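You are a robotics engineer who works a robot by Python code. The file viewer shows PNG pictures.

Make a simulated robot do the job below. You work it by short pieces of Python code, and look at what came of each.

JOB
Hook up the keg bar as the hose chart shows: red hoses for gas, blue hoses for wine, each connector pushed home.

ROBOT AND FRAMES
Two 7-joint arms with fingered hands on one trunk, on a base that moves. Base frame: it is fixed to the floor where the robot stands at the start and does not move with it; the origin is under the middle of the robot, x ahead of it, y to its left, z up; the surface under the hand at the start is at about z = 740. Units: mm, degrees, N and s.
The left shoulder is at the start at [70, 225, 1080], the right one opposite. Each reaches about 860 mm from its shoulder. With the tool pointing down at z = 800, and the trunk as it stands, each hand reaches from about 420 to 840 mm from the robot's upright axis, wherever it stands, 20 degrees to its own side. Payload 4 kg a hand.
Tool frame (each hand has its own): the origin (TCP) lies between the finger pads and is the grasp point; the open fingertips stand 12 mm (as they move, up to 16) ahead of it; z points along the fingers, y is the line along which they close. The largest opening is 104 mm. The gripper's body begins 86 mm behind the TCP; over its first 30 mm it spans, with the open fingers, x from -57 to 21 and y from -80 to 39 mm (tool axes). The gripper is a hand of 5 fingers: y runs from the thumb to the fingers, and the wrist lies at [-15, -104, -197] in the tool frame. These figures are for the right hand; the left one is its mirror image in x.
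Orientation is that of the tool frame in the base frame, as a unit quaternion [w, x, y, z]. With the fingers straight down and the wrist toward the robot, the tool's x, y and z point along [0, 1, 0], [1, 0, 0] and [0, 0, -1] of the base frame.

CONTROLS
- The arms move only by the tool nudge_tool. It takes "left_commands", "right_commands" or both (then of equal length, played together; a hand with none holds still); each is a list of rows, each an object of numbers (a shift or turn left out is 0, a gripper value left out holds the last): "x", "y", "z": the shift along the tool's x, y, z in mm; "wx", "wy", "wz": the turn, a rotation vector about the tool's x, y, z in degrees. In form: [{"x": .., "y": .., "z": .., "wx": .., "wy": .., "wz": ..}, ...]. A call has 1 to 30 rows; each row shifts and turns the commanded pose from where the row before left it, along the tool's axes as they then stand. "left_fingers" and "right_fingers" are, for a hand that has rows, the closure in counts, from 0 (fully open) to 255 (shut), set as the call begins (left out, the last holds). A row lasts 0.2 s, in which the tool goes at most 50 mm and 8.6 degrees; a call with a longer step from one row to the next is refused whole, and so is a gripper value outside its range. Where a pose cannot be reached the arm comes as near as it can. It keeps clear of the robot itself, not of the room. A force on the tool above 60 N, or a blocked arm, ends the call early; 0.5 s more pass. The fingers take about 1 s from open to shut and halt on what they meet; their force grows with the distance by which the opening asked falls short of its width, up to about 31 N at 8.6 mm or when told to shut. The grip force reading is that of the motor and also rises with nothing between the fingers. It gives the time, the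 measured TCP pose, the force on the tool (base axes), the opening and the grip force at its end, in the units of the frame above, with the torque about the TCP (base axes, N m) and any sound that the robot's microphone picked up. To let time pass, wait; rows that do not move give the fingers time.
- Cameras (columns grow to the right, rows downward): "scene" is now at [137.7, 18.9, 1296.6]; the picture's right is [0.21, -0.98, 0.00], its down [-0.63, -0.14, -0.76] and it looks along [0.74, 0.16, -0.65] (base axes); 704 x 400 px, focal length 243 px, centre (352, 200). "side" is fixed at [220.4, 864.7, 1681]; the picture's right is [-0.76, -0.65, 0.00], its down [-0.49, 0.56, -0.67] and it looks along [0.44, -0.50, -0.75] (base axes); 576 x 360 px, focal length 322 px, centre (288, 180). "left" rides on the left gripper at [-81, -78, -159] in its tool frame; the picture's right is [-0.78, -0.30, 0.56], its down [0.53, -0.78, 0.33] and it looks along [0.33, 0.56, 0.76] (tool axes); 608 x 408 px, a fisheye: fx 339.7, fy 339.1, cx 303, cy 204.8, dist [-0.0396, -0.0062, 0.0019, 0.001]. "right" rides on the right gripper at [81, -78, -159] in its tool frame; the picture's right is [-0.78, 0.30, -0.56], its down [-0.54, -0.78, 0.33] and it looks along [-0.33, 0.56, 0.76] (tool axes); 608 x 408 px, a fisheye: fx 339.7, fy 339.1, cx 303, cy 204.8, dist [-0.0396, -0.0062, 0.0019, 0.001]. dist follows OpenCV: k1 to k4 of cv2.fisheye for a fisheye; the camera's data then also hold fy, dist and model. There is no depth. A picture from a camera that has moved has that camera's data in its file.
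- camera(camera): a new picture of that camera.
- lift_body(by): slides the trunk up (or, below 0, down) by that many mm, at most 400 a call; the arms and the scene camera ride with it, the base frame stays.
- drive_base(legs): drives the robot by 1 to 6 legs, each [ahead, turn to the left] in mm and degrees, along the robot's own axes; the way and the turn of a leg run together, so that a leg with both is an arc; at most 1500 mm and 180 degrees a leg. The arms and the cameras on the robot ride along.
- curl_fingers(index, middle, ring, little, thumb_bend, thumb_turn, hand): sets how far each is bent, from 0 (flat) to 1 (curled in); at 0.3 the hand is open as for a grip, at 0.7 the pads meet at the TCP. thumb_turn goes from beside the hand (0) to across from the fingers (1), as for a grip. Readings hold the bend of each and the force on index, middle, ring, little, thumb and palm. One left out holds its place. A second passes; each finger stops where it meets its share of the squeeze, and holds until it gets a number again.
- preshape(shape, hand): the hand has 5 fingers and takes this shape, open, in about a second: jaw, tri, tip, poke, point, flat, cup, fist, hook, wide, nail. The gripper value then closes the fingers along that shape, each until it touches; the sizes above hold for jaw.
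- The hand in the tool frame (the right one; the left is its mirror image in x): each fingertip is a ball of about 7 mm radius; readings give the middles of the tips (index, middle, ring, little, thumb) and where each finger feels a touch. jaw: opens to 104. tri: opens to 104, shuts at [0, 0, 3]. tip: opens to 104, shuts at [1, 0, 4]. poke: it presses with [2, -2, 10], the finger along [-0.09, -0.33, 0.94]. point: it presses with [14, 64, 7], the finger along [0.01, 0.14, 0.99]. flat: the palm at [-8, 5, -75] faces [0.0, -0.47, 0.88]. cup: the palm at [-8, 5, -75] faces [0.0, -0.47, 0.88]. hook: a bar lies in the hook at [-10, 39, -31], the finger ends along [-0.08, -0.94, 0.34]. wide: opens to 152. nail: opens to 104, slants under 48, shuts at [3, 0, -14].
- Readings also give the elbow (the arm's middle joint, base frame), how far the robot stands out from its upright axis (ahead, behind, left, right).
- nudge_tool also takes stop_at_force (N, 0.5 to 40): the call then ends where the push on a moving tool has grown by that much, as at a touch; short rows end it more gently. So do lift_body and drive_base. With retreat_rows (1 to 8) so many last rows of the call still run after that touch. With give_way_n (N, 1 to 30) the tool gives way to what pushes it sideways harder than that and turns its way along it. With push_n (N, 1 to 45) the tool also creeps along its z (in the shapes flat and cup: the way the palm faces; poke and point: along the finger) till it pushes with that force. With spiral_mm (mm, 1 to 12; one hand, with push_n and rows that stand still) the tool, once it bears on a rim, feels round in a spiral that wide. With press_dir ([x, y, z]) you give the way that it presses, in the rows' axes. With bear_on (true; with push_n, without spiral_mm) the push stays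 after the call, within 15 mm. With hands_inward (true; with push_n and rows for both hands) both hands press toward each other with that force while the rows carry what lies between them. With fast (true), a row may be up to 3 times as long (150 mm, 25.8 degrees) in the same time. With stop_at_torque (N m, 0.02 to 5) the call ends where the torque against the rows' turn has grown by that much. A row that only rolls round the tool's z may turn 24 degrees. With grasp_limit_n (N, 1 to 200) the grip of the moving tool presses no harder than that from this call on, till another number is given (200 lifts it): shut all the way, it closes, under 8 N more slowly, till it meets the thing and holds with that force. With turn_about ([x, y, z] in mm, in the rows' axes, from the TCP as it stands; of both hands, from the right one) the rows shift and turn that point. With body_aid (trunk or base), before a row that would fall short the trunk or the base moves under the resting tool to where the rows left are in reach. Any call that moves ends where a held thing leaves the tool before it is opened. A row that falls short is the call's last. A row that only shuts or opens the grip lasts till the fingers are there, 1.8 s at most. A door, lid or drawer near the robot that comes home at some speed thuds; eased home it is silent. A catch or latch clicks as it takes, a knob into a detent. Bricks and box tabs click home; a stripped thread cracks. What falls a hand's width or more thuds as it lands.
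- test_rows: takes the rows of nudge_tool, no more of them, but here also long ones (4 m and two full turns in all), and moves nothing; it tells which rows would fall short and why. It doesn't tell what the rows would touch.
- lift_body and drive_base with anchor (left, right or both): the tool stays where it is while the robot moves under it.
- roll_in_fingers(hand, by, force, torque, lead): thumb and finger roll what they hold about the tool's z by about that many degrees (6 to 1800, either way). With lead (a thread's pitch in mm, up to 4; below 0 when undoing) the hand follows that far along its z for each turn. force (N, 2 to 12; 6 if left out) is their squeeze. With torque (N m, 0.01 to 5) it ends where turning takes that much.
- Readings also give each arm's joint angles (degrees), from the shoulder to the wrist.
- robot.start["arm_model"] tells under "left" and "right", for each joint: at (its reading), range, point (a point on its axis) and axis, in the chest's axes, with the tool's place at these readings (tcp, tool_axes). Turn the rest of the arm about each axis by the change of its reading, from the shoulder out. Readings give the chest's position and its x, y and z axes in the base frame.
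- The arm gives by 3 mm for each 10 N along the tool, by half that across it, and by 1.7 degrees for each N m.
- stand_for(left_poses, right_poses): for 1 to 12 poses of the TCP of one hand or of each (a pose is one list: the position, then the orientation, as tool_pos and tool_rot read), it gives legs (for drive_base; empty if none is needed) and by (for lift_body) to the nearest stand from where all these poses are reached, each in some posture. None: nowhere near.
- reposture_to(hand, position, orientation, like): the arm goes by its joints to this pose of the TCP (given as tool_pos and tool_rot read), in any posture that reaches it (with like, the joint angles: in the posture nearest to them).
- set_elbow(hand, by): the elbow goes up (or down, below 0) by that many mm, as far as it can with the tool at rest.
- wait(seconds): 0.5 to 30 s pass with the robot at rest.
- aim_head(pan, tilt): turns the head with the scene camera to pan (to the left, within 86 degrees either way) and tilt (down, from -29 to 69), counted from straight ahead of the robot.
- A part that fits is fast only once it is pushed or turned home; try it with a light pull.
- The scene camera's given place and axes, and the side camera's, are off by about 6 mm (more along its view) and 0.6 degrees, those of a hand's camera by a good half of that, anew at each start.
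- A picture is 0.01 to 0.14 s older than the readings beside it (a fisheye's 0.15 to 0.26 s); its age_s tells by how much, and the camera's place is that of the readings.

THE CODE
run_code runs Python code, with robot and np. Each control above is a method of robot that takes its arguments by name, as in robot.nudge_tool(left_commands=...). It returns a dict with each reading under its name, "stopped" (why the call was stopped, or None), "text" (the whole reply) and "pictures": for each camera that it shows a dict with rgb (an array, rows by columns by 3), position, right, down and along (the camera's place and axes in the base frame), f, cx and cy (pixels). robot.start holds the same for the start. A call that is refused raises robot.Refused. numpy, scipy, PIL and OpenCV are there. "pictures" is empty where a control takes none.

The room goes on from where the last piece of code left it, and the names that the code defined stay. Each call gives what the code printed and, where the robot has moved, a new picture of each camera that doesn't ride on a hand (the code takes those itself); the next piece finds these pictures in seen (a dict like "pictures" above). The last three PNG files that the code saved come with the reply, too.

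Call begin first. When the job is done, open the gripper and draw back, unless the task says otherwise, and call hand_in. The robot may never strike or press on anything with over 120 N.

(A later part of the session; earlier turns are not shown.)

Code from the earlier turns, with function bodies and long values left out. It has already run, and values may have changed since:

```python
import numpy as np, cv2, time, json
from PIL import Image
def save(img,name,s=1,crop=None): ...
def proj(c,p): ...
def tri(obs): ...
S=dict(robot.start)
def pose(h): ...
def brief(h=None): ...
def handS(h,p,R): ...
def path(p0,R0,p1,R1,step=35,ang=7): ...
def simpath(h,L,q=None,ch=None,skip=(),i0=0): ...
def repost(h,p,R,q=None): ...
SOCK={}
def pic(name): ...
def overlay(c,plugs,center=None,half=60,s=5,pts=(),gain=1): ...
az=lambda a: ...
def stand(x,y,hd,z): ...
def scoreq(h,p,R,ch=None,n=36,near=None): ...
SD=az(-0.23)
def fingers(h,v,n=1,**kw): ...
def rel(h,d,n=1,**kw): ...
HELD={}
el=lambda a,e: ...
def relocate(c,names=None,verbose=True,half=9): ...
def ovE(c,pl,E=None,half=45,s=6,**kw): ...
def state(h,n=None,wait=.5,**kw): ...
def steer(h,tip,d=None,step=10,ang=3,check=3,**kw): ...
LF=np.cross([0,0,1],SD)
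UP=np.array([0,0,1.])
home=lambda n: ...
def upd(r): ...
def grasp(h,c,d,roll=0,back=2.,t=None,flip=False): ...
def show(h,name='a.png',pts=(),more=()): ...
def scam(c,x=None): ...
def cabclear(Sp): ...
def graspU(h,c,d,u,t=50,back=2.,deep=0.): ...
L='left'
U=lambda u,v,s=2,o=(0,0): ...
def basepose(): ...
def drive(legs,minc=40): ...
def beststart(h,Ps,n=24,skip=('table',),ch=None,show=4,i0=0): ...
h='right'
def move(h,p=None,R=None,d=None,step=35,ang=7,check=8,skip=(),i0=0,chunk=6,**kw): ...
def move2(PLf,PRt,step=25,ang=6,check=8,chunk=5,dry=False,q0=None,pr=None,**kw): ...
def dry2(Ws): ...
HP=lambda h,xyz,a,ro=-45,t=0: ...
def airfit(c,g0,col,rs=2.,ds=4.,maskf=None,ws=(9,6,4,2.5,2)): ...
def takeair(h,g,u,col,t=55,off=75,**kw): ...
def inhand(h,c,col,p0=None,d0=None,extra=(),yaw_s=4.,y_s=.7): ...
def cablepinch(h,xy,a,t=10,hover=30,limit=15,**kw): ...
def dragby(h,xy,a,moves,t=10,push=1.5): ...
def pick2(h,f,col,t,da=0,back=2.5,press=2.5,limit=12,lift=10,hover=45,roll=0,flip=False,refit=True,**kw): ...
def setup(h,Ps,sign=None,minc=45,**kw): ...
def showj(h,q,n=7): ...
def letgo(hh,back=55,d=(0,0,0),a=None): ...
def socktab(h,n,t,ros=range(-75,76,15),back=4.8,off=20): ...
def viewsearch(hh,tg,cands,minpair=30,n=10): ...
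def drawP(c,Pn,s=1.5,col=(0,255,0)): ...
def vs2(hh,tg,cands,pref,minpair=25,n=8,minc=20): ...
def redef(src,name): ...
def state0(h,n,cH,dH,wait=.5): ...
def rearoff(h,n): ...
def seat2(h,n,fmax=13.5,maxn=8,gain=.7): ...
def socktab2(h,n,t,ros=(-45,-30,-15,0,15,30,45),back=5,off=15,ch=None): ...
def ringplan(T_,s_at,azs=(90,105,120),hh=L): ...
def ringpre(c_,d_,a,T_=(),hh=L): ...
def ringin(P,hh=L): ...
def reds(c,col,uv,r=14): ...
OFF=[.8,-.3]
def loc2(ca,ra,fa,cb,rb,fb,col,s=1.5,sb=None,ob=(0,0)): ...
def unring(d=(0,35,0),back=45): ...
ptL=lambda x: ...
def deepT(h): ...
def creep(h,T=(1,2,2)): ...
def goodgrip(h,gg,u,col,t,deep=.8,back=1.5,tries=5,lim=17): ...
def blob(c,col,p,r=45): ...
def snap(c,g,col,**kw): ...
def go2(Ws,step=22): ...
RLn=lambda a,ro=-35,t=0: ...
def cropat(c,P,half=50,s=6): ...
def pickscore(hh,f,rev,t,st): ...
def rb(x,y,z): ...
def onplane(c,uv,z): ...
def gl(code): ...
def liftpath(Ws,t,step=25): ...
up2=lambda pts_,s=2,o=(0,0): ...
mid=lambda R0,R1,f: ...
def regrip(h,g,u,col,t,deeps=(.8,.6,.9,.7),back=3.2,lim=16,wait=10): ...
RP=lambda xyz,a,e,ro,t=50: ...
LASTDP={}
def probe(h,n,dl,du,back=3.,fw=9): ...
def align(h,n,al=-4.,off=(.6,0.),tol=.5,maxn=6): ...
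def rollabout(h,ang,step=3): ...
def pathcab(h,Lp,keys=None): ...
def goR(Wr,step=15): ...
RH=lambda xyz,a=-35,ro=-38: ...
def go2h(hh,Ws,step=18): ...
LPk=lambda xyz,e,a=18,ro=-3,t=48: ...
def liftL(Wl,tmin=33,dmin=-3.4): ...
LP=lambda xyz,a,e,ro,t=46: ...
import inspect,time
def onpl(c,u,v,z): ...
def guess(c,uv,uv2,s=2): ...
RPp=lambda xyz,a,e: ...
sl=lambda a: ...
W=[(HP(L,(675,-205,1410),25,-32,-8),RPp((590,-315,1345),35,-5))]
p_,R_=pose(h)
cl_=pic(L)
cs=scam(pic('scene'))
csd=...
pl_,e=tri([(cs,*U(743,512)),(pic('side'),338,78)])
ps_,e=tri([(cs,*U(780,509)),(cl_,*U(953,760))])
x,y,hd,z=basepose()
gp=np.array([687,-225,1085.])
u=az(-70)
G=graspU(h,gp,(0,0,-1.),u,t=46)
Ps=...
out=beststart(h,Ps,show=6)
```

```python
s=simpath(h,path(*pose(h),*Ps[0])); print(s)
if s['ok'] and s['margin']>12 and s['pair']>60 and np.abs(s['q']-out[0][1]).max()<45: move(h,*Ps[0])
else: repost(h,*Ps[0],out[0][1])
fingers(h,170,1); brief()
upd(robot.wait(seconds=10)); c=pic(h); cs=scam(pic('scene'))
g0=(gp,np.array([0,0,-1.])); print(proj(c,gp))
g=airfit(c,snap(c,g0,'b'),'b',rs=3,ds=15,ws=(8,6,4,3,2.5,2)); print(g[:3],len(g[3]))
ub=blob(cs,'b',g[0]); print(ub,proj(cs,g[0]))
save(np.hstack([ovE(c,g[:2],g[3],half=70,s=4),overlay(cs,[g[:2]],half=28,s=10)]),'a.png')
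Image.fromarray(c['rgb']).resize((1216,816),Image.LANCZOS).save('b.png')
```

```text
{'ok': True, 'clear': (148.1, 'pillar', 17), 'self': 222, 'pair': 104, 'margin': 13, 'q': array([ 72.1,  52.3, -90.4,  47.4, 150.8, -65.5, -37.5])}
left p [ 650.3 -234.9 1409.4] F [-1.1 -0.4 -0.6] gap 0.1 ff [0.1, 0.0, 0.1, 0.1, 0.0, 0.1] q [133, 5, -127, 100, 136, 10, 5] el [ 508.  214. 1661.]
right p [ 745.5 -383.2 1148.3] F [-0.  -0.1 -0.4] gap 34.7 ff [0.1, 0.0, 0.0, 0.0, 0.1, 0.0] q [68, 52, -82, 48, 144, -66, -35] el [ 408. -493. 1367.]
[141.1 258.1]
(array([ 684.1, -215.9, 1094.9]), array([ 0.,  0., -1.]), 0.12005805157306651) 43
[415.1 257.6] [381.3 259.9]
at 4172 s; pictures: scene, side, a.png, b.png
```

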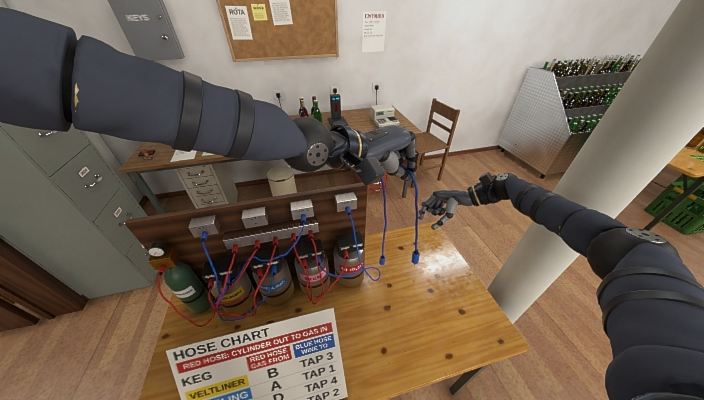

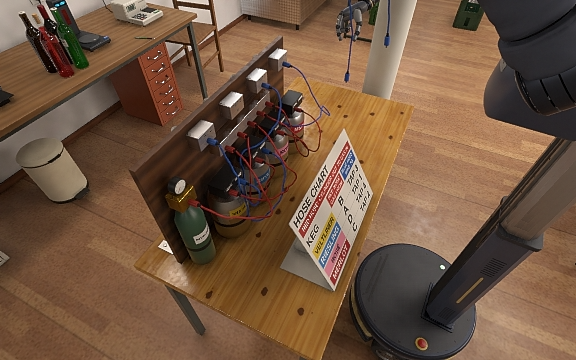

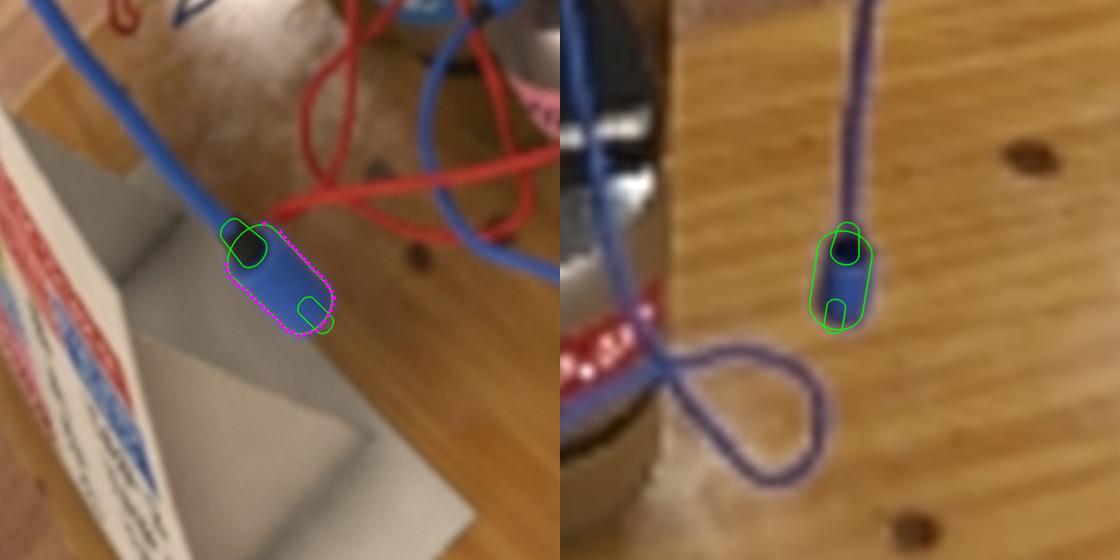

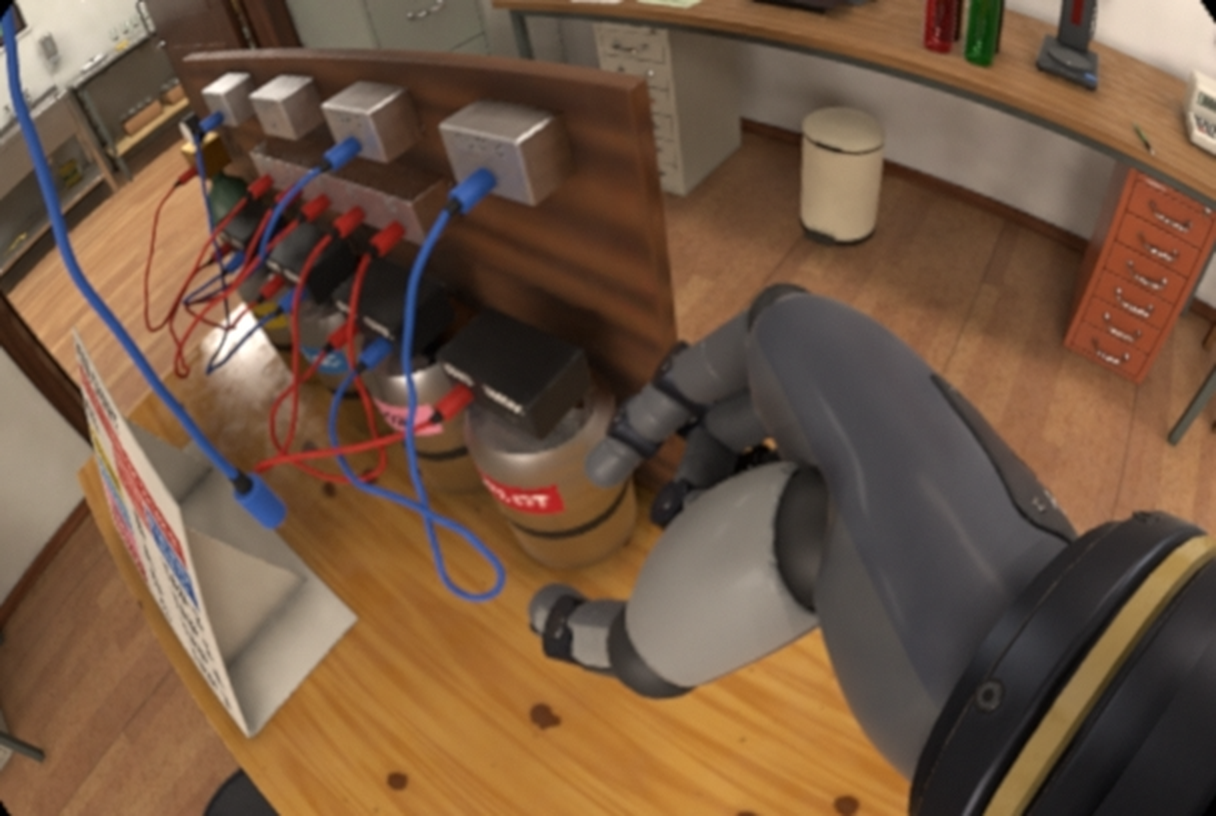

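```python
upd(robot.wait(seconds=6))
try:
    ok=takeair(h,g[:2],u,'b',46,off=60,deep=.3,back=3,tries=1,lim=16); print(ok)
except Exception as e: print('EXC',e)
brief()
```

```text
near [ 685.2 -216.8 1094.5] [ 0.  0. -1.] 0.12 56
tri [ 685.2 -215.6 1092.8] [0.4, 0.4] shift [ 0.   1.2 -1.8]
   0.3 59 {'t': 44.8, 'yaw': 0.2, 'ahead': 3.8, 'deep': -1.2, 'y': -1.1}
   0.33 59 {'t': 44.8, 'yaw': -0.0, 'ahead': 3.7, 'deep': -0.4, 'y': -2.0}
   0.29 59 {'t': 44.8, 'yaw': 0.1, 'ahead': 3.3, 'deep': 0.0, 'y': -1.5}
inhand n 37 rms 0.21 b 0.31 t 46.4 yaw -0.4 ahead 0.8 deep 1.4 az 112.3 el -88.9 gap 9.7
right t 4189.4 gap 9.7 [12.2, 0.0, 0.0, 0.0, 12.3, 0.1] tips [[0.6, 9.3, 4.1], [-9.7, -3.0, -57.3], [0.7, -15.4, 3.6]] touch [[0.9, 4.9, 3.7], None, None, None, [-0.7, -10.2, 4.3]]
   creep [(-0.25, np.float64(1.2), np.float64(0.5), 7.6, 16.0, 39), (-1.56, np.float64(0.3), np.float64(0.2), 7.1, 15.5, 37), (0.75, np.float64(1.2), np.float64(0.6), 6.9, 16.0, 36)]
   d0 0.88 drift 1.00
True
left p [ 650.5 -234.9 1409.4] F [ 0.1 -1.3  0.1] gap 0.1 ff [0.0, 0.0, 0.1, 0.0, 0.0, 0.0] q [133, 5, -126, 100, 136, 10, 5] el [ 509.  218. 1658.]
right p [ 685.5 -218.3 1098.1] F [ 0.5  0.6 -0.2] gap 6.9 ff [16.0, 0.0, 0.0, 0.0, 16.1, 0.1] q [61, 57, -87, 86, 136, -34, -20] el [ 373. -504. 1350.]
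at 4195 s; pictures: scene, side, a.png
```

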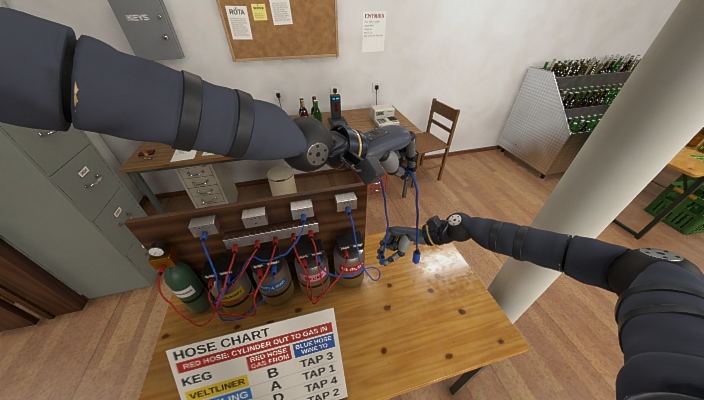

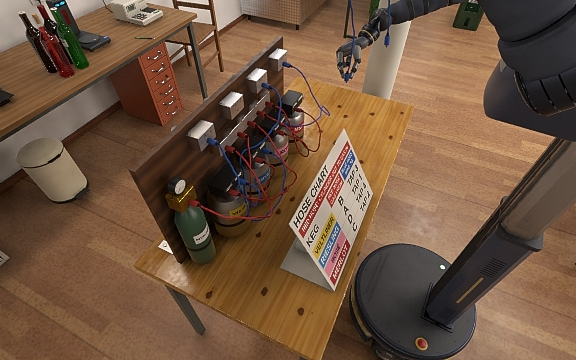

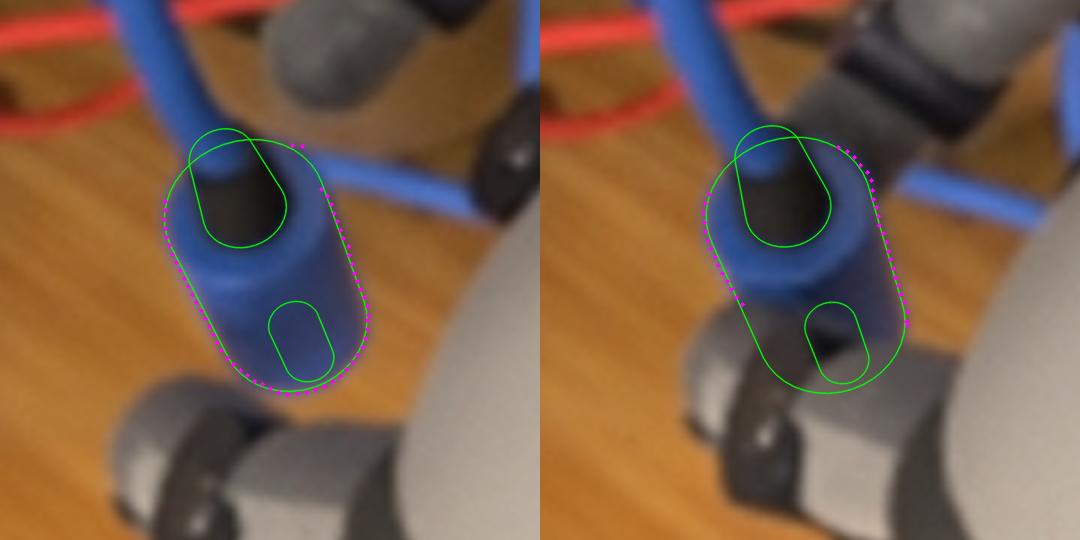

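```python
o=creep(h,(2,2))
W=[(HP(L,(680,-130,1420),25,-32,-8),graspU(h,(705,-195,1170),(0,0,-1.),az(-50),t=46,back=1))]
dry2(W)
try:
    go2(W,step=15); drive([(0,9)]); H=state(h)
except Exception as e: print('EXC',e)
brief()
Ws=[(HP(L,(730,80,1420),25,-32,-8),RP((760,-40,1200),0,-60,-25,46)),
    (HP(L,(750,210,1375),25,-32,-8),RP((800,50,1180),0,-30,-25,46)),
    (HP(L,(760,280,1330),25,-32,-8),RP((845,120,1150),0,0,-25,46)),
    (HP(L,(765,290,1310),25,-32,-8),RP((885,130,1118),0,0,-25,46))]
dry2(Ws)
for a,b in Ws: print(min(cabclear(handS(L,*a)).values()),min(cabclear(handS(h,*b)).values()))
```

```text
creep [(0.87, np.float64(1.3), np.float64(0.9), 6.9, 16.0, 37), (0.69, np.float64(1.2), np.float64(0.8), 6.9, 15.9, 36)]
True (119.1, 'plugs', 7, 'right') pair 120 {'left': 21, 'right': 28} {'left': [123, 28, -117, 105, 125, -5, -1], 'right': [72, 47, -85, 73, 136, -60, -25]} dist 257
L [ 679. -130. 1422.] [124, 28, -117, 105, 124, -6, 0] 0.1 R [ 709. -196. 1175.] [72, 47, -85, 73, 136, -59, -24] 6.9
inhand n 28 rms 0.64 b 0.40 t 43.1 yaw 11.7 ahead -2.2 deep 3.5 az 26.3 el -77.9 gap 6.9
   deepT 3.05 [-0.3  0.1  0.2] 15.9
EXC grip doubtful
left p [ 678.8 -130.  1422. ] F [-0.3 -0.4 -0.3] gap 0.1 ff [0.1, 0.0, 0.1, 0.0, 0.0, 0.0] q [124, 28, -117, 105, 124, -6, 0] el [ 524.  340. 1603.]
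right p [ 708.8 -195.6 1174.9] F [-0.3  0.1  0.2] gap 6.9 ff [15.9, 0.1, 0.0, 0.1, 15.8, 0.1] q [72, 47, -85, 73, 136, -59, -24] el [ 435. -473. 1371.]
True (98.5, 'plugs', 7, 'right') pair 137 {'left': 26, 'right': 29} {'left': [101, 59, -90, 100, 138, -38, -36], 'right': [79, 25, -84, 67, 124, -55, -42]} dist 248
True (101.4, 'plugs', 10, 'right') pair 160 {'left': 15, 'right': 42} {'left': [92, 69, -85, 89, 149, -54, -58], 'right': [77, 19, -91, 75, 104, -25, -43]} dist 254
True (68.3, 'taps', 10, 'right') pair 168 {'left': 9, 'right': 31} {'left': [86, 70, -85, 78, 155, -62, -71], 'right': [64, 8, -86, 66, 52, -5, -28]} dist 253
True (26.7, 'taps', 2, 'right') pair 178 {'left': 8, 'right': 19} {'left': [83, 70, -85, 75, 156, -63, -74], 'right': [74, -4, -113, 44, 61, 14, -11]} dist 274
(328, 1) (118, 0)
(252, 1) (82, 1)
(204, 1) (71, 11)
(185, 1) (54, 11)
at 4203 s; pictures: scene, side, a.png
```

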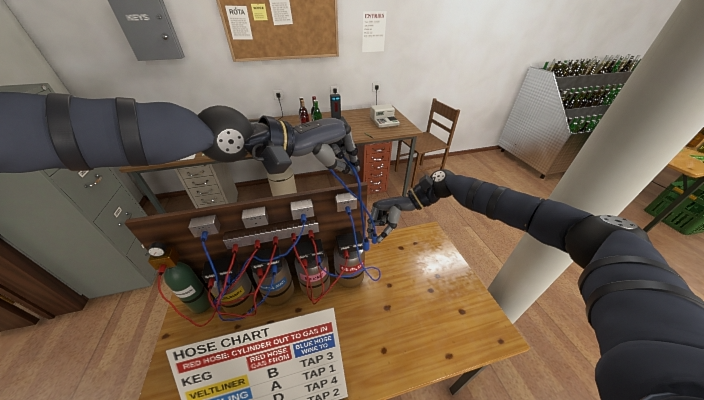

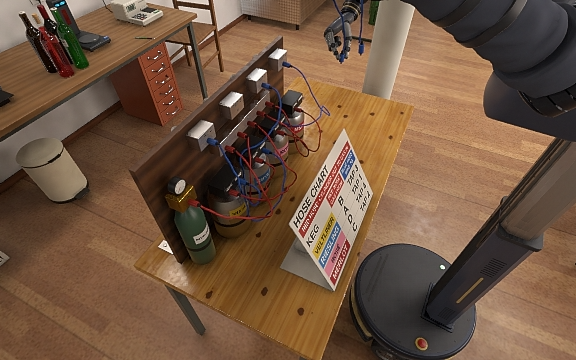

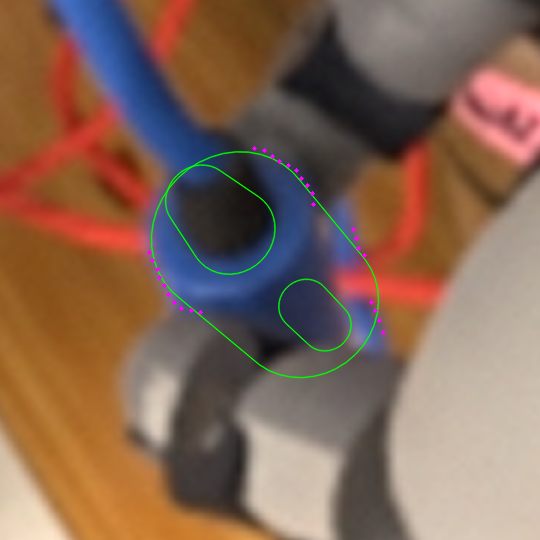

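```python
def resetH(hh,t=46,ahead=.8,deep=.7):
    H=HELD[hh]; sg=1 if hh=='left' else -1; tt=np.radians(t); dl=np.array([sg*np.cos(tt),0,np.sin(tt)]); up=np.array([sg*dl[2],0,-sg*dl[0]])
    H['d']=dl; H['c']=np.array([0,H['c'][1],3.3])+ahead*dl+deep*up
resetH(h)
r=upd(robot.set_elbow(hand=L,by=-130)); print(r['stopped']); brief()
drive([(0,9)]); H=state(h); brief()
dry2(Ws)
```

```text
None
left p [ 678.4 -131.3 1421.6] F [ 0.4  0.1 -0.4] gap 0.1 ff [0.1, 0.0, 0.0, 0.1, 0.0, 0.1] q [95, 32, -81, 105, 85, -32, 21] el [ 559.  353. 1476.]
right p [ 708.7 -195.9 1174.7] F [ 0.8 -0.4 -0.2] gap 7.3 ff [16.5, 0.1, 0.0, 0.0, 16.4, 0.0] q [72, 47, -85, 73, 136, -59, -24] el [ 435. -473. 1371.]
sweep (83.0, 'plugs', 7, 'right') to 171 2 5
base [ 170.6    2.6    4.7 1444.3] None
inhand n 29 rms 0.25 b 0.28 t 46.0 yaw -0.3 ahead 0.8 deep 1.3 az -108.4 el -89.6 gap 7.3
left p [ 693.4  -50.4 1420.7] F [ 0.6  0.7 -0.3] gap 0.1 ff [0.1, 0.1, 0.0, 0.1, 0.0, 0.1] q [95, 32, -81, 105, 85, -32, 21] el [ 499.  410. 1473.]
right p [ 732.9 -108.5 1174.6] F [ 1.1  0.1 -0.1] gap 7.3 ff [16.4, 0.1, 0.0, 0.1, 16.3, 0.0] q [72, 47, -85, 73, 136, -59, -24] el [ 504. -421. 1373.]
True (91.3, 'plugs', 7, 'right') pair 135 {'left': 40, 'right': 30} {'left': [84, 42, -66, 92, 122, -49, -29], 'right': [78, 41, -84, 79, 123, -51, -38]} dist 248
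True (101.4, 'plugs', 10, 'right') pair 160 {'left': 32, 'right': 44} {'left': [76, 50, -60, 80, 132, -62, -49], 'right': [79, 33, -94, 86, 96, -20, -31]} dist 254
True (68.3, 'taps', 10, 'right') pair 168 {'left': 28, 'right': 44} {'left': [71, 51, -58, 69, 136, -70, -62], 'right': [58, 21, -76, 78, 30, -11, -11]} dist 253
True (26.6, 'taps', 2, 'right') pair 178 {'left': 28, 'right': 37} {'left': [70, 51, -58, 66, 136, -71, -65], 'right': [63, 14, -87, 60, 36, 1, -10]} dist 274
at 4210 s; pictures: scene, side
```

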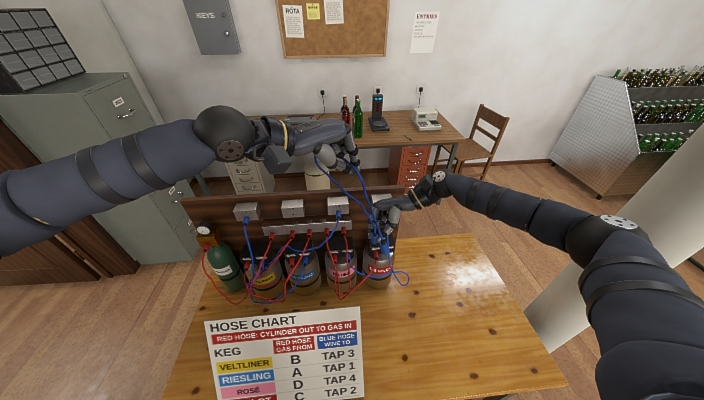

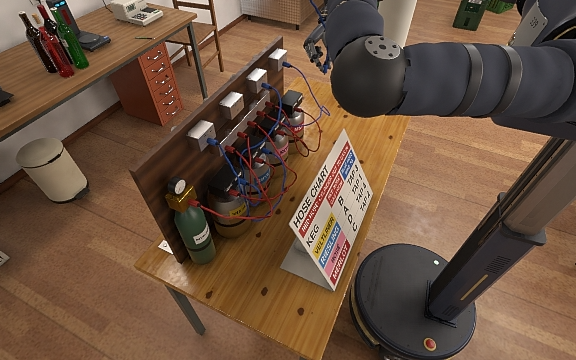

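```python
try: go2(Ws[:3],step=18)
except Exception as e: print('EXC',e)
c=relocate(pic(h)); Image.fromarray(c['rgb']).resize((1216,816),Image.LANCZOS).save('a.png')
cl_=pic(L); Image.fromarray(cl_['rgb']).resize((1216,816),Image.LANCZOS).save('b.png'); print(proj(c,SOCK['T2']),OFF)
```

```text
L [ 730.   80. 1420.] [84, 42, -66, 92, 122, -49, -29] 0.1 R [ 760.  -42. 1206.] [77, 41, -84, 79, 123, -51, -38] 7.3
inhand n 29 rms 0.29 b 0.33 t 46.7 yaw 0.6 ahead 0.2 deep 1.2 az 2.1 el -60.4 gap 7.3
   deepT 0.70 [ 0.9  0.1 -0.7] 16.5
L [ 750.  212. 1374.] [74, 50, -57, 80, 130, -63, -49] 0.1 R [ 796.   49. 1184.] [78, 34, -93, 87, 95, -20, -31] 7.3
inhand n 35 rms 0.26 b 0.29 t 48.8 yaw 1.0 ahead 1.2 deep 1.3 az 2.6 el -32.0 gap 7.3
   deepT 0.15 [-0.3  0.2  0.3] 16.2
L [ 761.  280. 1331.] [70, 51, -56, 69, 134, -71, -61] 0.1 R [ 838.  118. 1153.] [57, 21, -75, 79, 31, -12, -13] 7.3
inhand n 37 rms 0.21 b -0.02 t 49.5 yaw 0.2 ahead -0.6 deep 1.3 az 1.5 el -3.3 gap 7.3
   deepT 0.61 [ 0.2 -0.1  0.1] 16.0
reloc right ['T2'] [ 0.2 -0.2  0.4] [-0. -0. -0.] rms 0.01
[260.7 299.4] [0.8, -0.3]
at 4222 s; pictures: scene, side, a.png, b.png
```

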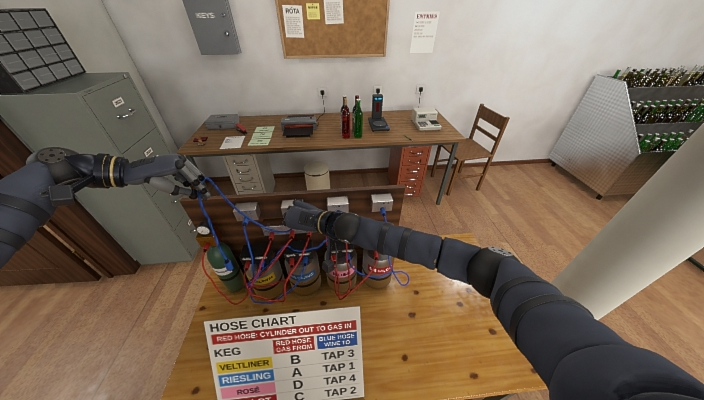

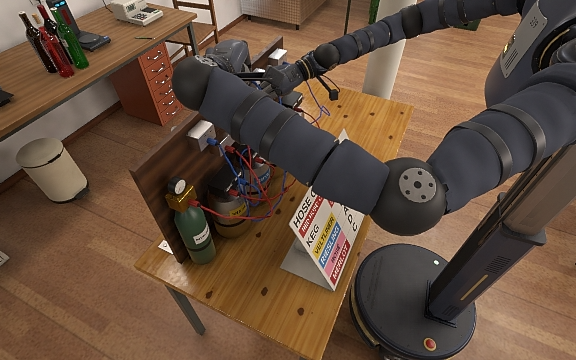

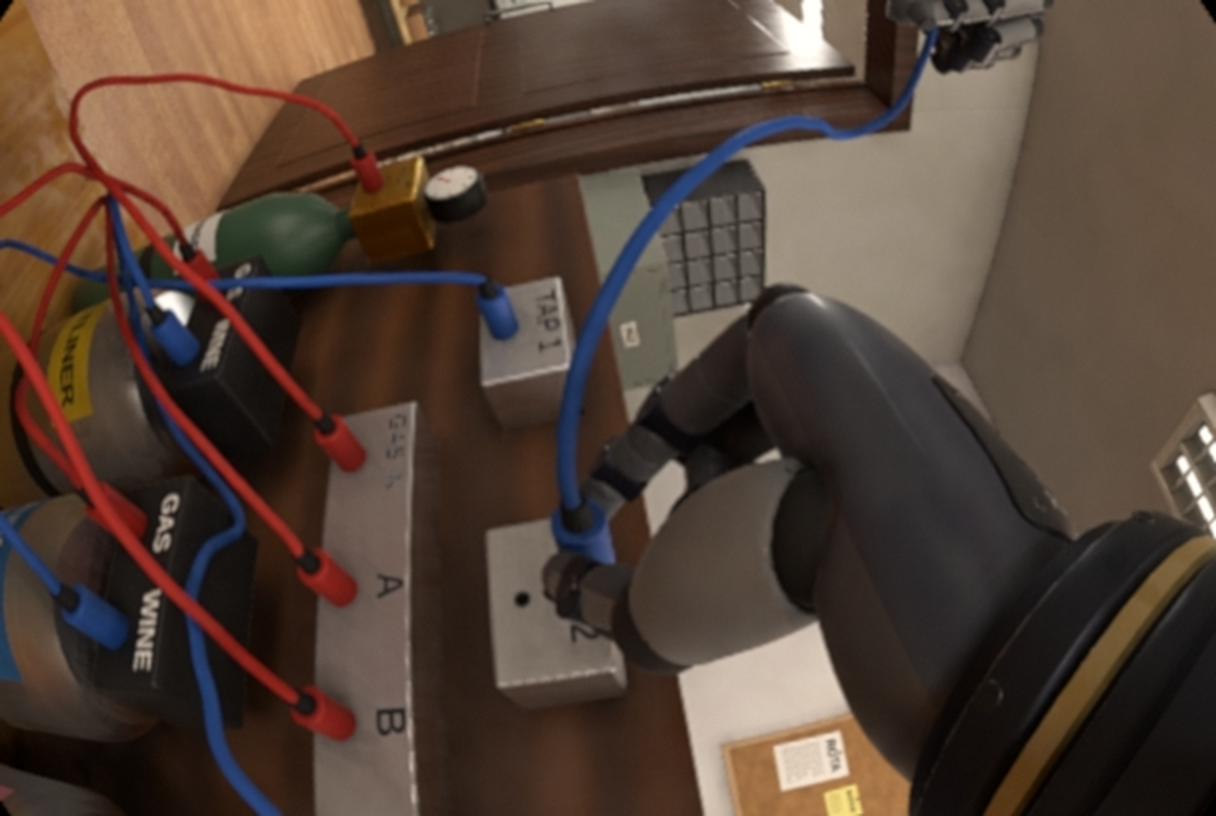

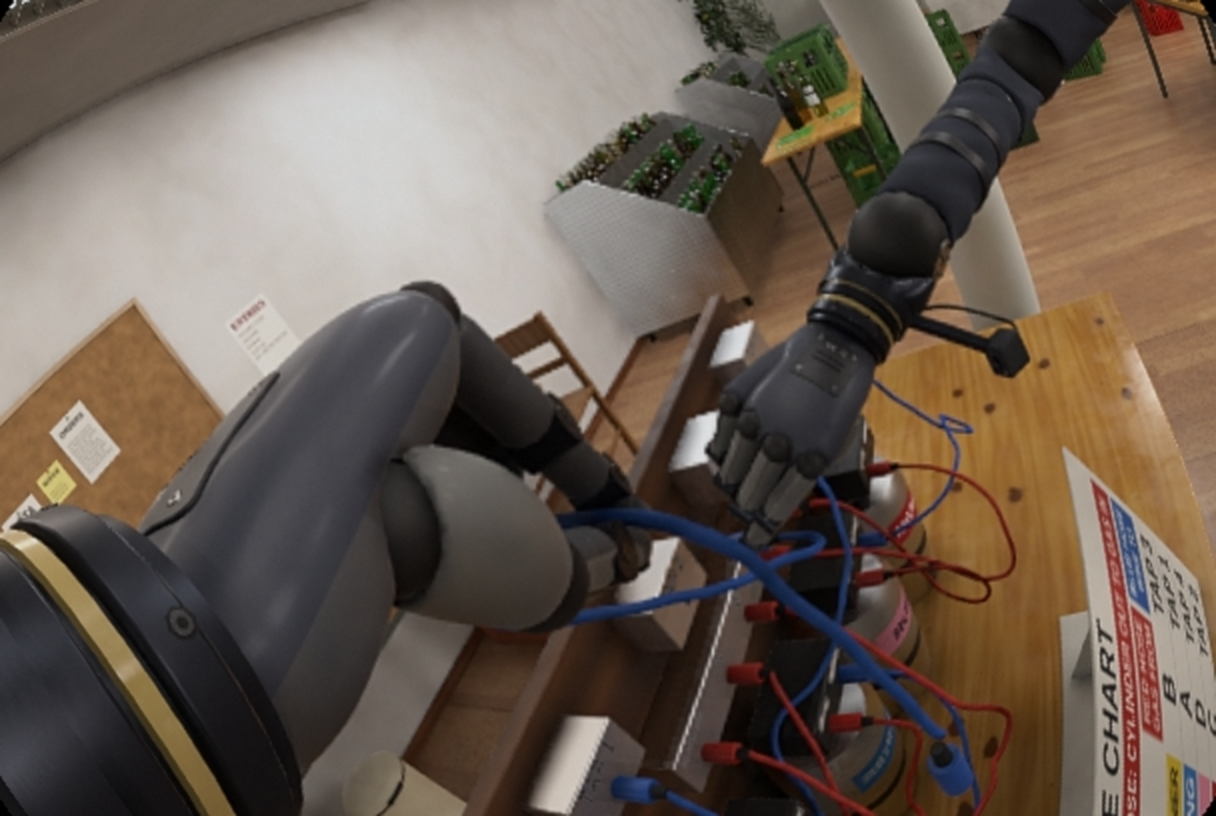

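```python
r=upd(robot.set_elbow(hand=h,by=-60)); print(np.round(S['right_joint angles']))
move(L,*HP(L,(770,270,1300),25,-32,-8),step=12)
H=state(h,'T2'); steer(h,SOCK['T2']-SD*18+UP*33,SD); H=state(h,'T2')
c=relocate(pic(h),half=14); print(c['dp'],c.get('used')); save(overlay(c,[(H['p'],H['dw'])],half=70,s=6,pts=[SOCK['T2']]),'b.png')
if c.get('used'):
    LASTDP[h]=np.r_[c['dp'][:3],0,0,0]
    H=state(h,'T2'); steer(h,SOCK['T2']-SD*9,SD); H=state(h,'T2')
    print(align(h,'T2',off=OFF)); d=probe(h,'T2',0,0,back=0,fw=12); show(h)
```

```text
[ 43.  15. -52.  79.  51. -23. -52.]
inhand n 34 rms 0.22 b -0.14 t 52.6 yaw 2.5 ahead -0.7 deep 1.3 az 4.7 el -5.2 gap 7.6
   tip-sock: along -44.1 left -11.6 up 33.3 reloc [-0.1  0.4  0.5] ['T2'] F [ 0.5 -0.   0.3] ff 15.9
inhand n 35 rms 0.26 b -0.04 t 53.6 yaw -0.4 ahead -0.1 deep 1.6 az -2.2 el -2.2 gap 7.6
   tip-sock: along -17.9 left -1.9 up 31.9 reloc [-0.1  0.2 -0.2] ['T2'] F [1.  0.9 0.6] ff 15.6
reloc right ['T2'] [-0.1  0.2  0. ] [0. 0. 0.] rms 0.00
[-0.1  0.2  0.   0.   0.   0. ] ['T2']
inhand n 36 rms 0.21 b -0.19 t 54.6 yaw 2.7 ahead -1.4 deep 1.5 az 1.0 el -1.8 gap 7.6
   tip-sock: along -19.3 left -0.6 up 32.1 reloc [-0.1  0.2 -0.2] ['T2'] F [ 0.4  0.1 -0.2] ff 15.5
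inhand n 35 rms 0.29 b -0.14 t 56.0 yaw 0.3 ahead -0.8 deep 1.1 az -1.6 el -2.3 gap 7.6
   tip-sock: along -7.6 left -0.1 up -2.2 reloc [-0.1  0.2  0. ] None F [-0.4  0.8  0.5] ff 15.1
inhand n 35 rms 0.28 b -0.23 t 56.5 yaw 1.5 ahead -0.6 deep 1.2 az -0.3 el -2.1 gap 8.4
   tip-sock: along -5.5 left 2.1 up 0.2 reloc [-0.1  0.2  0. ] None F [-0.5  0.1 -0.3] ff 16.5
inhand n 35 rms 0.25 b -0.12 t 57.7 yaw 3.0 ahead -0.5 deep 1.1 az 1.6 el -2.7 gap 8.5
   tip-sock: along -3.6 left 1.1 up -1.1 reloc [-0.1  0.2  0. ] None F [ 0.1 -0.3 -1.2] ff 16.3
inhand n 36 rms 0.33 b -0.16 t 57.8 yaw 0.3 ahead 0.5 deep 1.1 az -0.9 el -3.9 gap 8.5
   tip-sock: along -2.3 left -0.5 up -0.9 reloc [-0.1  0.2  0. ] None F [-0.3 -0.4 -0.1] ff 16.4
inhand n 35 rms 0.34 b -0.03 t 58.7 yaw 0.3 ahead 1.0 deep 1.1 az -0.4 el -4.7 gap 8.5
   tip-sock: along -3.2 left 1.8 up -1.7 reloc [-0.1  0.2  0. ] None F [-0.1  0.4  0.3] ff 16.4
inhand n 34 rms 0.41 b -0.05 t 58.9 yaw -0.6 ahead 1.4 deep 1.1 az -1.3 el -5.2 gap 8.5
   tip-sock: along -4.4 left -0.7 up -0.0 reloc [-0.1  0.2  0. ] None F [ 0.9  0.1 -0.4] ff 16.4
inhand n 37 rms 0.32 b -0.01 t 61.0 yaw -1.8 ahead 1.8 deep 0.4 az -1.5 el -7.6 gap 7.4
   tip-sock: along -4.0 left 1.1 up -1.9 reloc [-0.1  0.2  0. ] None F [0.5 0.5 0.6] ff 16.0
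False
inhand n 33 rms 0.39 b -0.05 t 63.5 yaw -2.2 ahead 0.2 deep 0.6 az -0.8 el -10.0 gap 7.2
   tip-sock: along -6.5 left 1.7 up -3.9 reloc [-0.1  0.2  0. ] None F [0.2 0.7 0.7] ff 15.3
inhand n 35 rms 0.32 b -0.18 t 58.7 yaw 0.6 ahead -0.1 deep 0.4 az -0.2 el -4.5 gap 7.5
   tip-sock: along 0.9 left 1.9 up 0.2 reloc [-0.1  0.2  0. ] None F [-0.1 -0.4  1.7] ff 15.9
probe depth 0.9 stopped in row 10  [ 882.9  132.5 1122.2]
at 4249 s; pictures: scene, side, b.png, a.png
```

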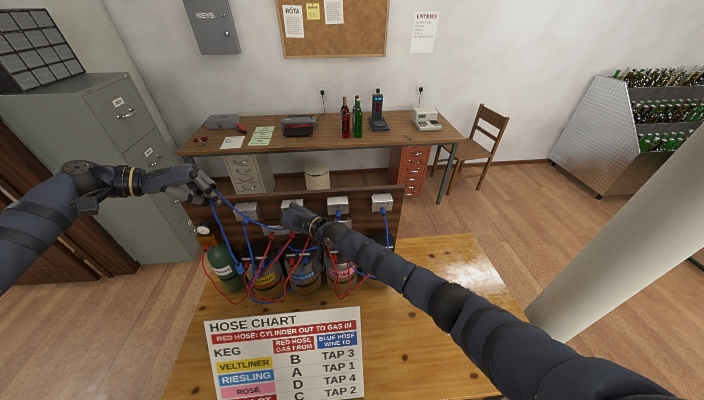

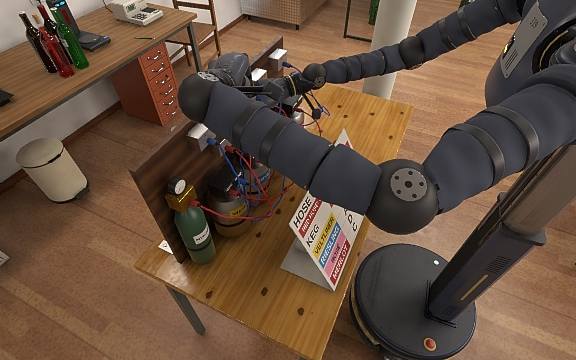

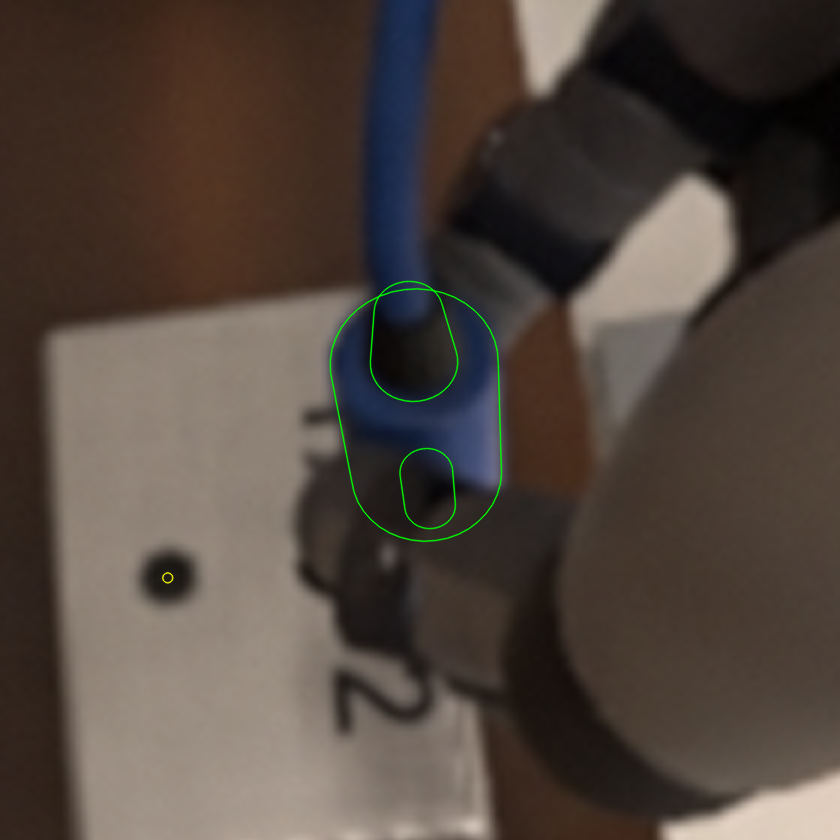

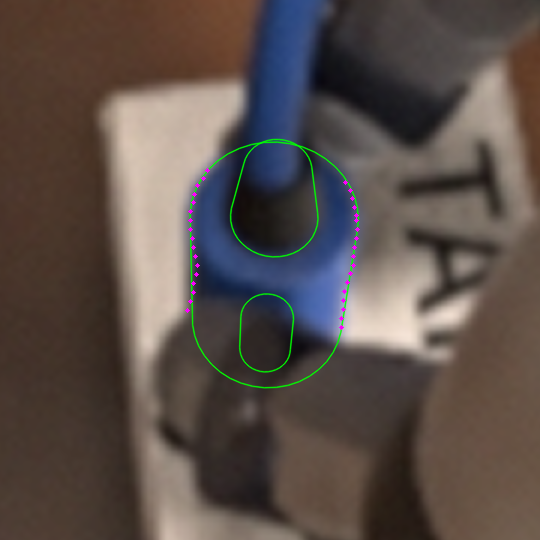

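```python
move(L,*HP(L,(770,285,1235),25,-32,-8),step=12); H=state(h,'T2')
r=rel(h,-LF*.8-UP*1.+SD*5,5,stop_at_force=5); H=state(h,'T2'); print(r['stopped'],rearoff(h,'T2')); show(h)
```

```text
inhand n 33 rms 0.15 b -0.02 t 59.2 yaw 1.8 ahead 0.4 deep 0.9 az 1.2 el -4.4 gap 7.4
   tip-sock: along 0.7 left 4.0 up 0.4 reloc [-0.1  0.2  0. ] None F [-0.7  1.6  1.3] ff 16.8
inhand n 33 rms 0.36 b -0.12 t 59.4 yaw 4.5 ahead -1.1 deep 1.1 az 3.7 el -3.5 gap 8.5
   tip-sock: along 0.1 left 2.7 up 1.3 reloc [-0.1  0.2  0. ] None F [-3.2  0.7  1.4] ff 17.5
stopped in row 5 (right hand): the force on the tool changed by as much as was asked; the commanded pose now lies on the row's line, as far along as the tool got (np.float64(0.3796655334824965), np.float64(3.4458391705263693), np.float64(0.22665156238362272))
at 4254 s; pictures: scene, side, a.png
```

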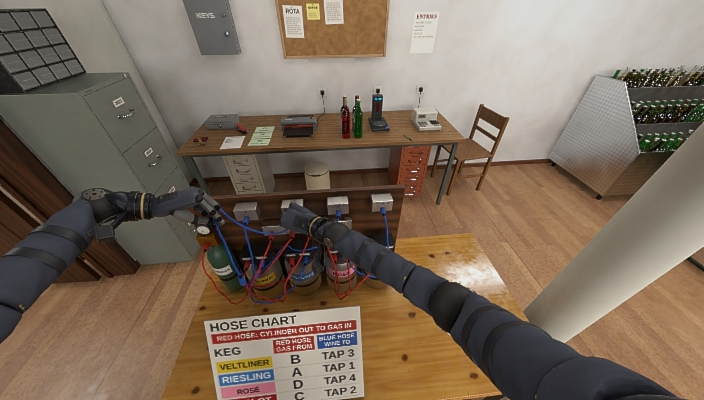

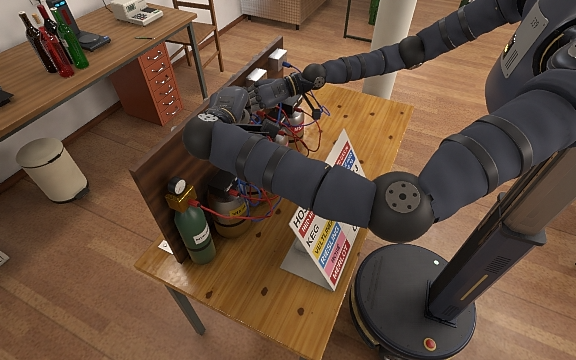

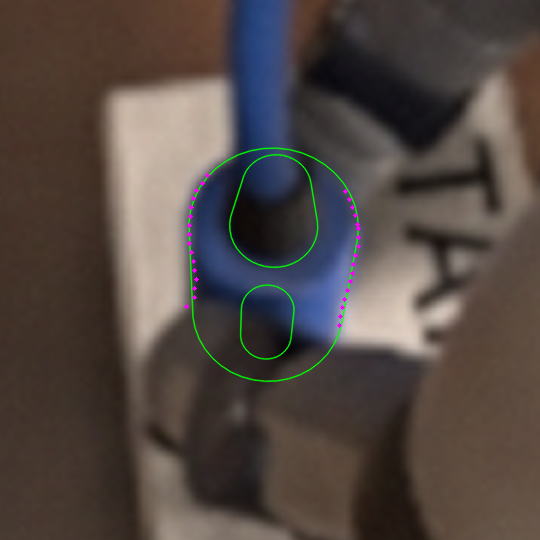

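```python
rel(h,-SD*6,2)
E_=[]
for i in range(4): H=state(h,'T2',wait=.5 if i==0 else 0); E_.append(H['tip']-SOCK['T2'])
print(np.mean(E_,0))
cl_=pic(L); print(proj(cl_,SOCK['T2']))
save(overlay(cl_,[(H['p'],H['dw'])],half=50,s=8,pts=[SOCK['T2']]),'b.png'); show(h)
```

```text
inhand n 34 rms 0.33 b -0.10 t 59.8 yaw 2.0 ahead -0.2 deep 1.3 az 1.5 el -4.9 gap 6.9
   tip-sock: along -2.9 left 2.3 up -0.1 reloc [-0.1  0.2  0. ] None F [-0.   0.3  0.8] ff 14.5
inhand n 36 rms 0.36 b -0.23 t 59.7 yaw 0.7 ahead 0.1 deep 1.0 az 0.3 el -5.4 gap 6.9
   tip-sock: along -2.6 left 2.0 up -0.5 reloc [-0.1  0.2  0. ] None F [-0.   0.3  0.8] ff 14.5
inhand n 35 rms 0.21 b -0.16 t 60.3 yaw 0.0 ahead -0.3 deep 0.4 az -0.1 el -6.2 gap 6.9
   tip-sock: along -3.0 left 2.2 up -1.3 reloc [-0.1  0.2  0. ] None F [-0.   0.3  0.8] ff 14.5
inhand n 36 rms 0.22 b -0.17 t 60.0 yaw 0.3 ahead -0.3 deep 0.4 az 0.0 el -5.9 gap 6.9
   tip-sock: along -3.1 left 2.2 up -1.2 reloc [-0.1  0.2  0. ] None F [-0.   0.3  0.8] ff 14.5
[-2.9  2.2 -0.8]
[313.6 254.4]
at 4259 s; pictures: scene, side, b.png, a.png
```

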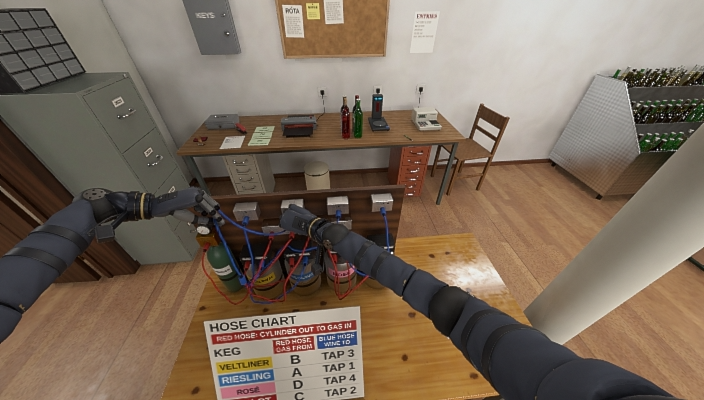

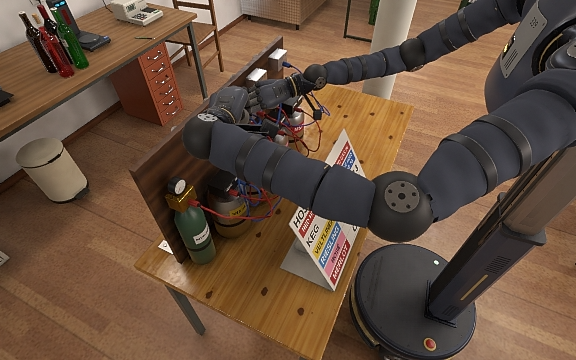

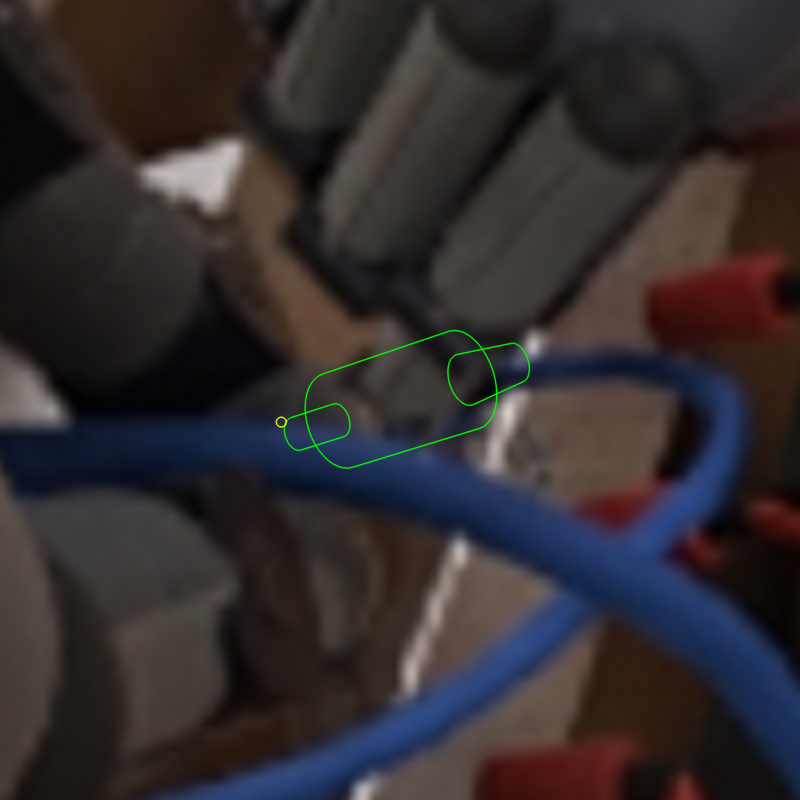

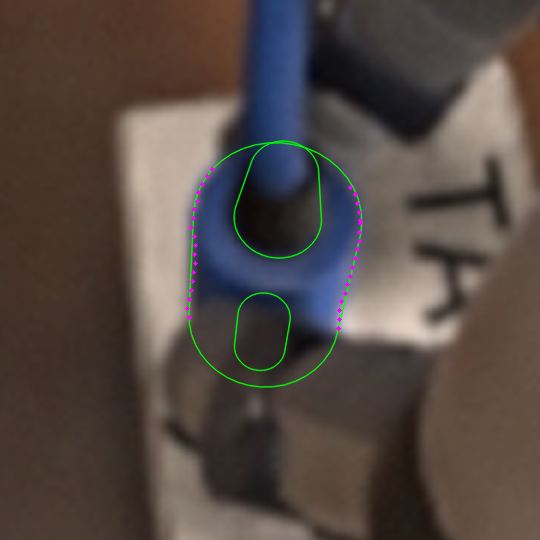

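```python
H=HELD[h]; H['tip']=SOCK['T2']+np.mean(E_,0)
steer(h,SOCK['T2']-SD*4+LF*.3-UP*.3,el(0,-1.5)); H=state(h,'T2'); H=state(h,'T2',wait=0)
e=H['tip']-SOCK['T2']
d=probe(h,'T2',float(np.clip(.3-e@LF,-1.5,1.5))*.7,float(np.clip(-.3-e[2],-1.5,1.5))*.7,back=0,fw=11); show(h)
```

```text
inhand n 36 rms 0.30 b -0.14 t 61.1 yaw -0.4 ahead 0.2 deep 0.7 az -0.1 el -2.6 gap 7.7
   tip-sock: along -4.9 left 0.8 up -2.8 reloc [-0.1  0.2  0. ] None F [0.4 0.3 0.3] ff 16.3
inhand n 35 rms 0.34 b -0.12 t 61.0 yaw 0.1 ahead -0.1 deep 0.7 az 0.4 el -2.3 gap 7.7
   tip-sock: along -5.1 left 1.0 up -2.7 reloc [-0.1  0.2  0. ] None F [0.4 0.3 0.3] ff 16.3
inhand n 34 rms 0.34 b -0.10 t 60.8 yaw 0.0 ahead -0.6 deep 0.2 az 0.2 el -2.1 gap 7.3
   tip-sock: along -5.5 left 0.1 up -1.1 reloc [-0.1  0.2  0. ] None F [0.7 1.3 0. ] ff 14.9
inhand n 35 rms 0.39 b -0.03 t 62.8 yaw -0.5 ahead 0.8 deep 0.3 az 0.8 el -4.1 gap 7.2
   tip-sock: along 0.9 left 0.7 up -1.4 reloc [-0.1  0.2  0. ] None F [-2.8  2.  -0.4] ff 16.1
probe depth 0.9 stopped in row 8 ( [ 881.8  131.3 1120. ]
at 4269 s; pictures: scene, side, a.png
```

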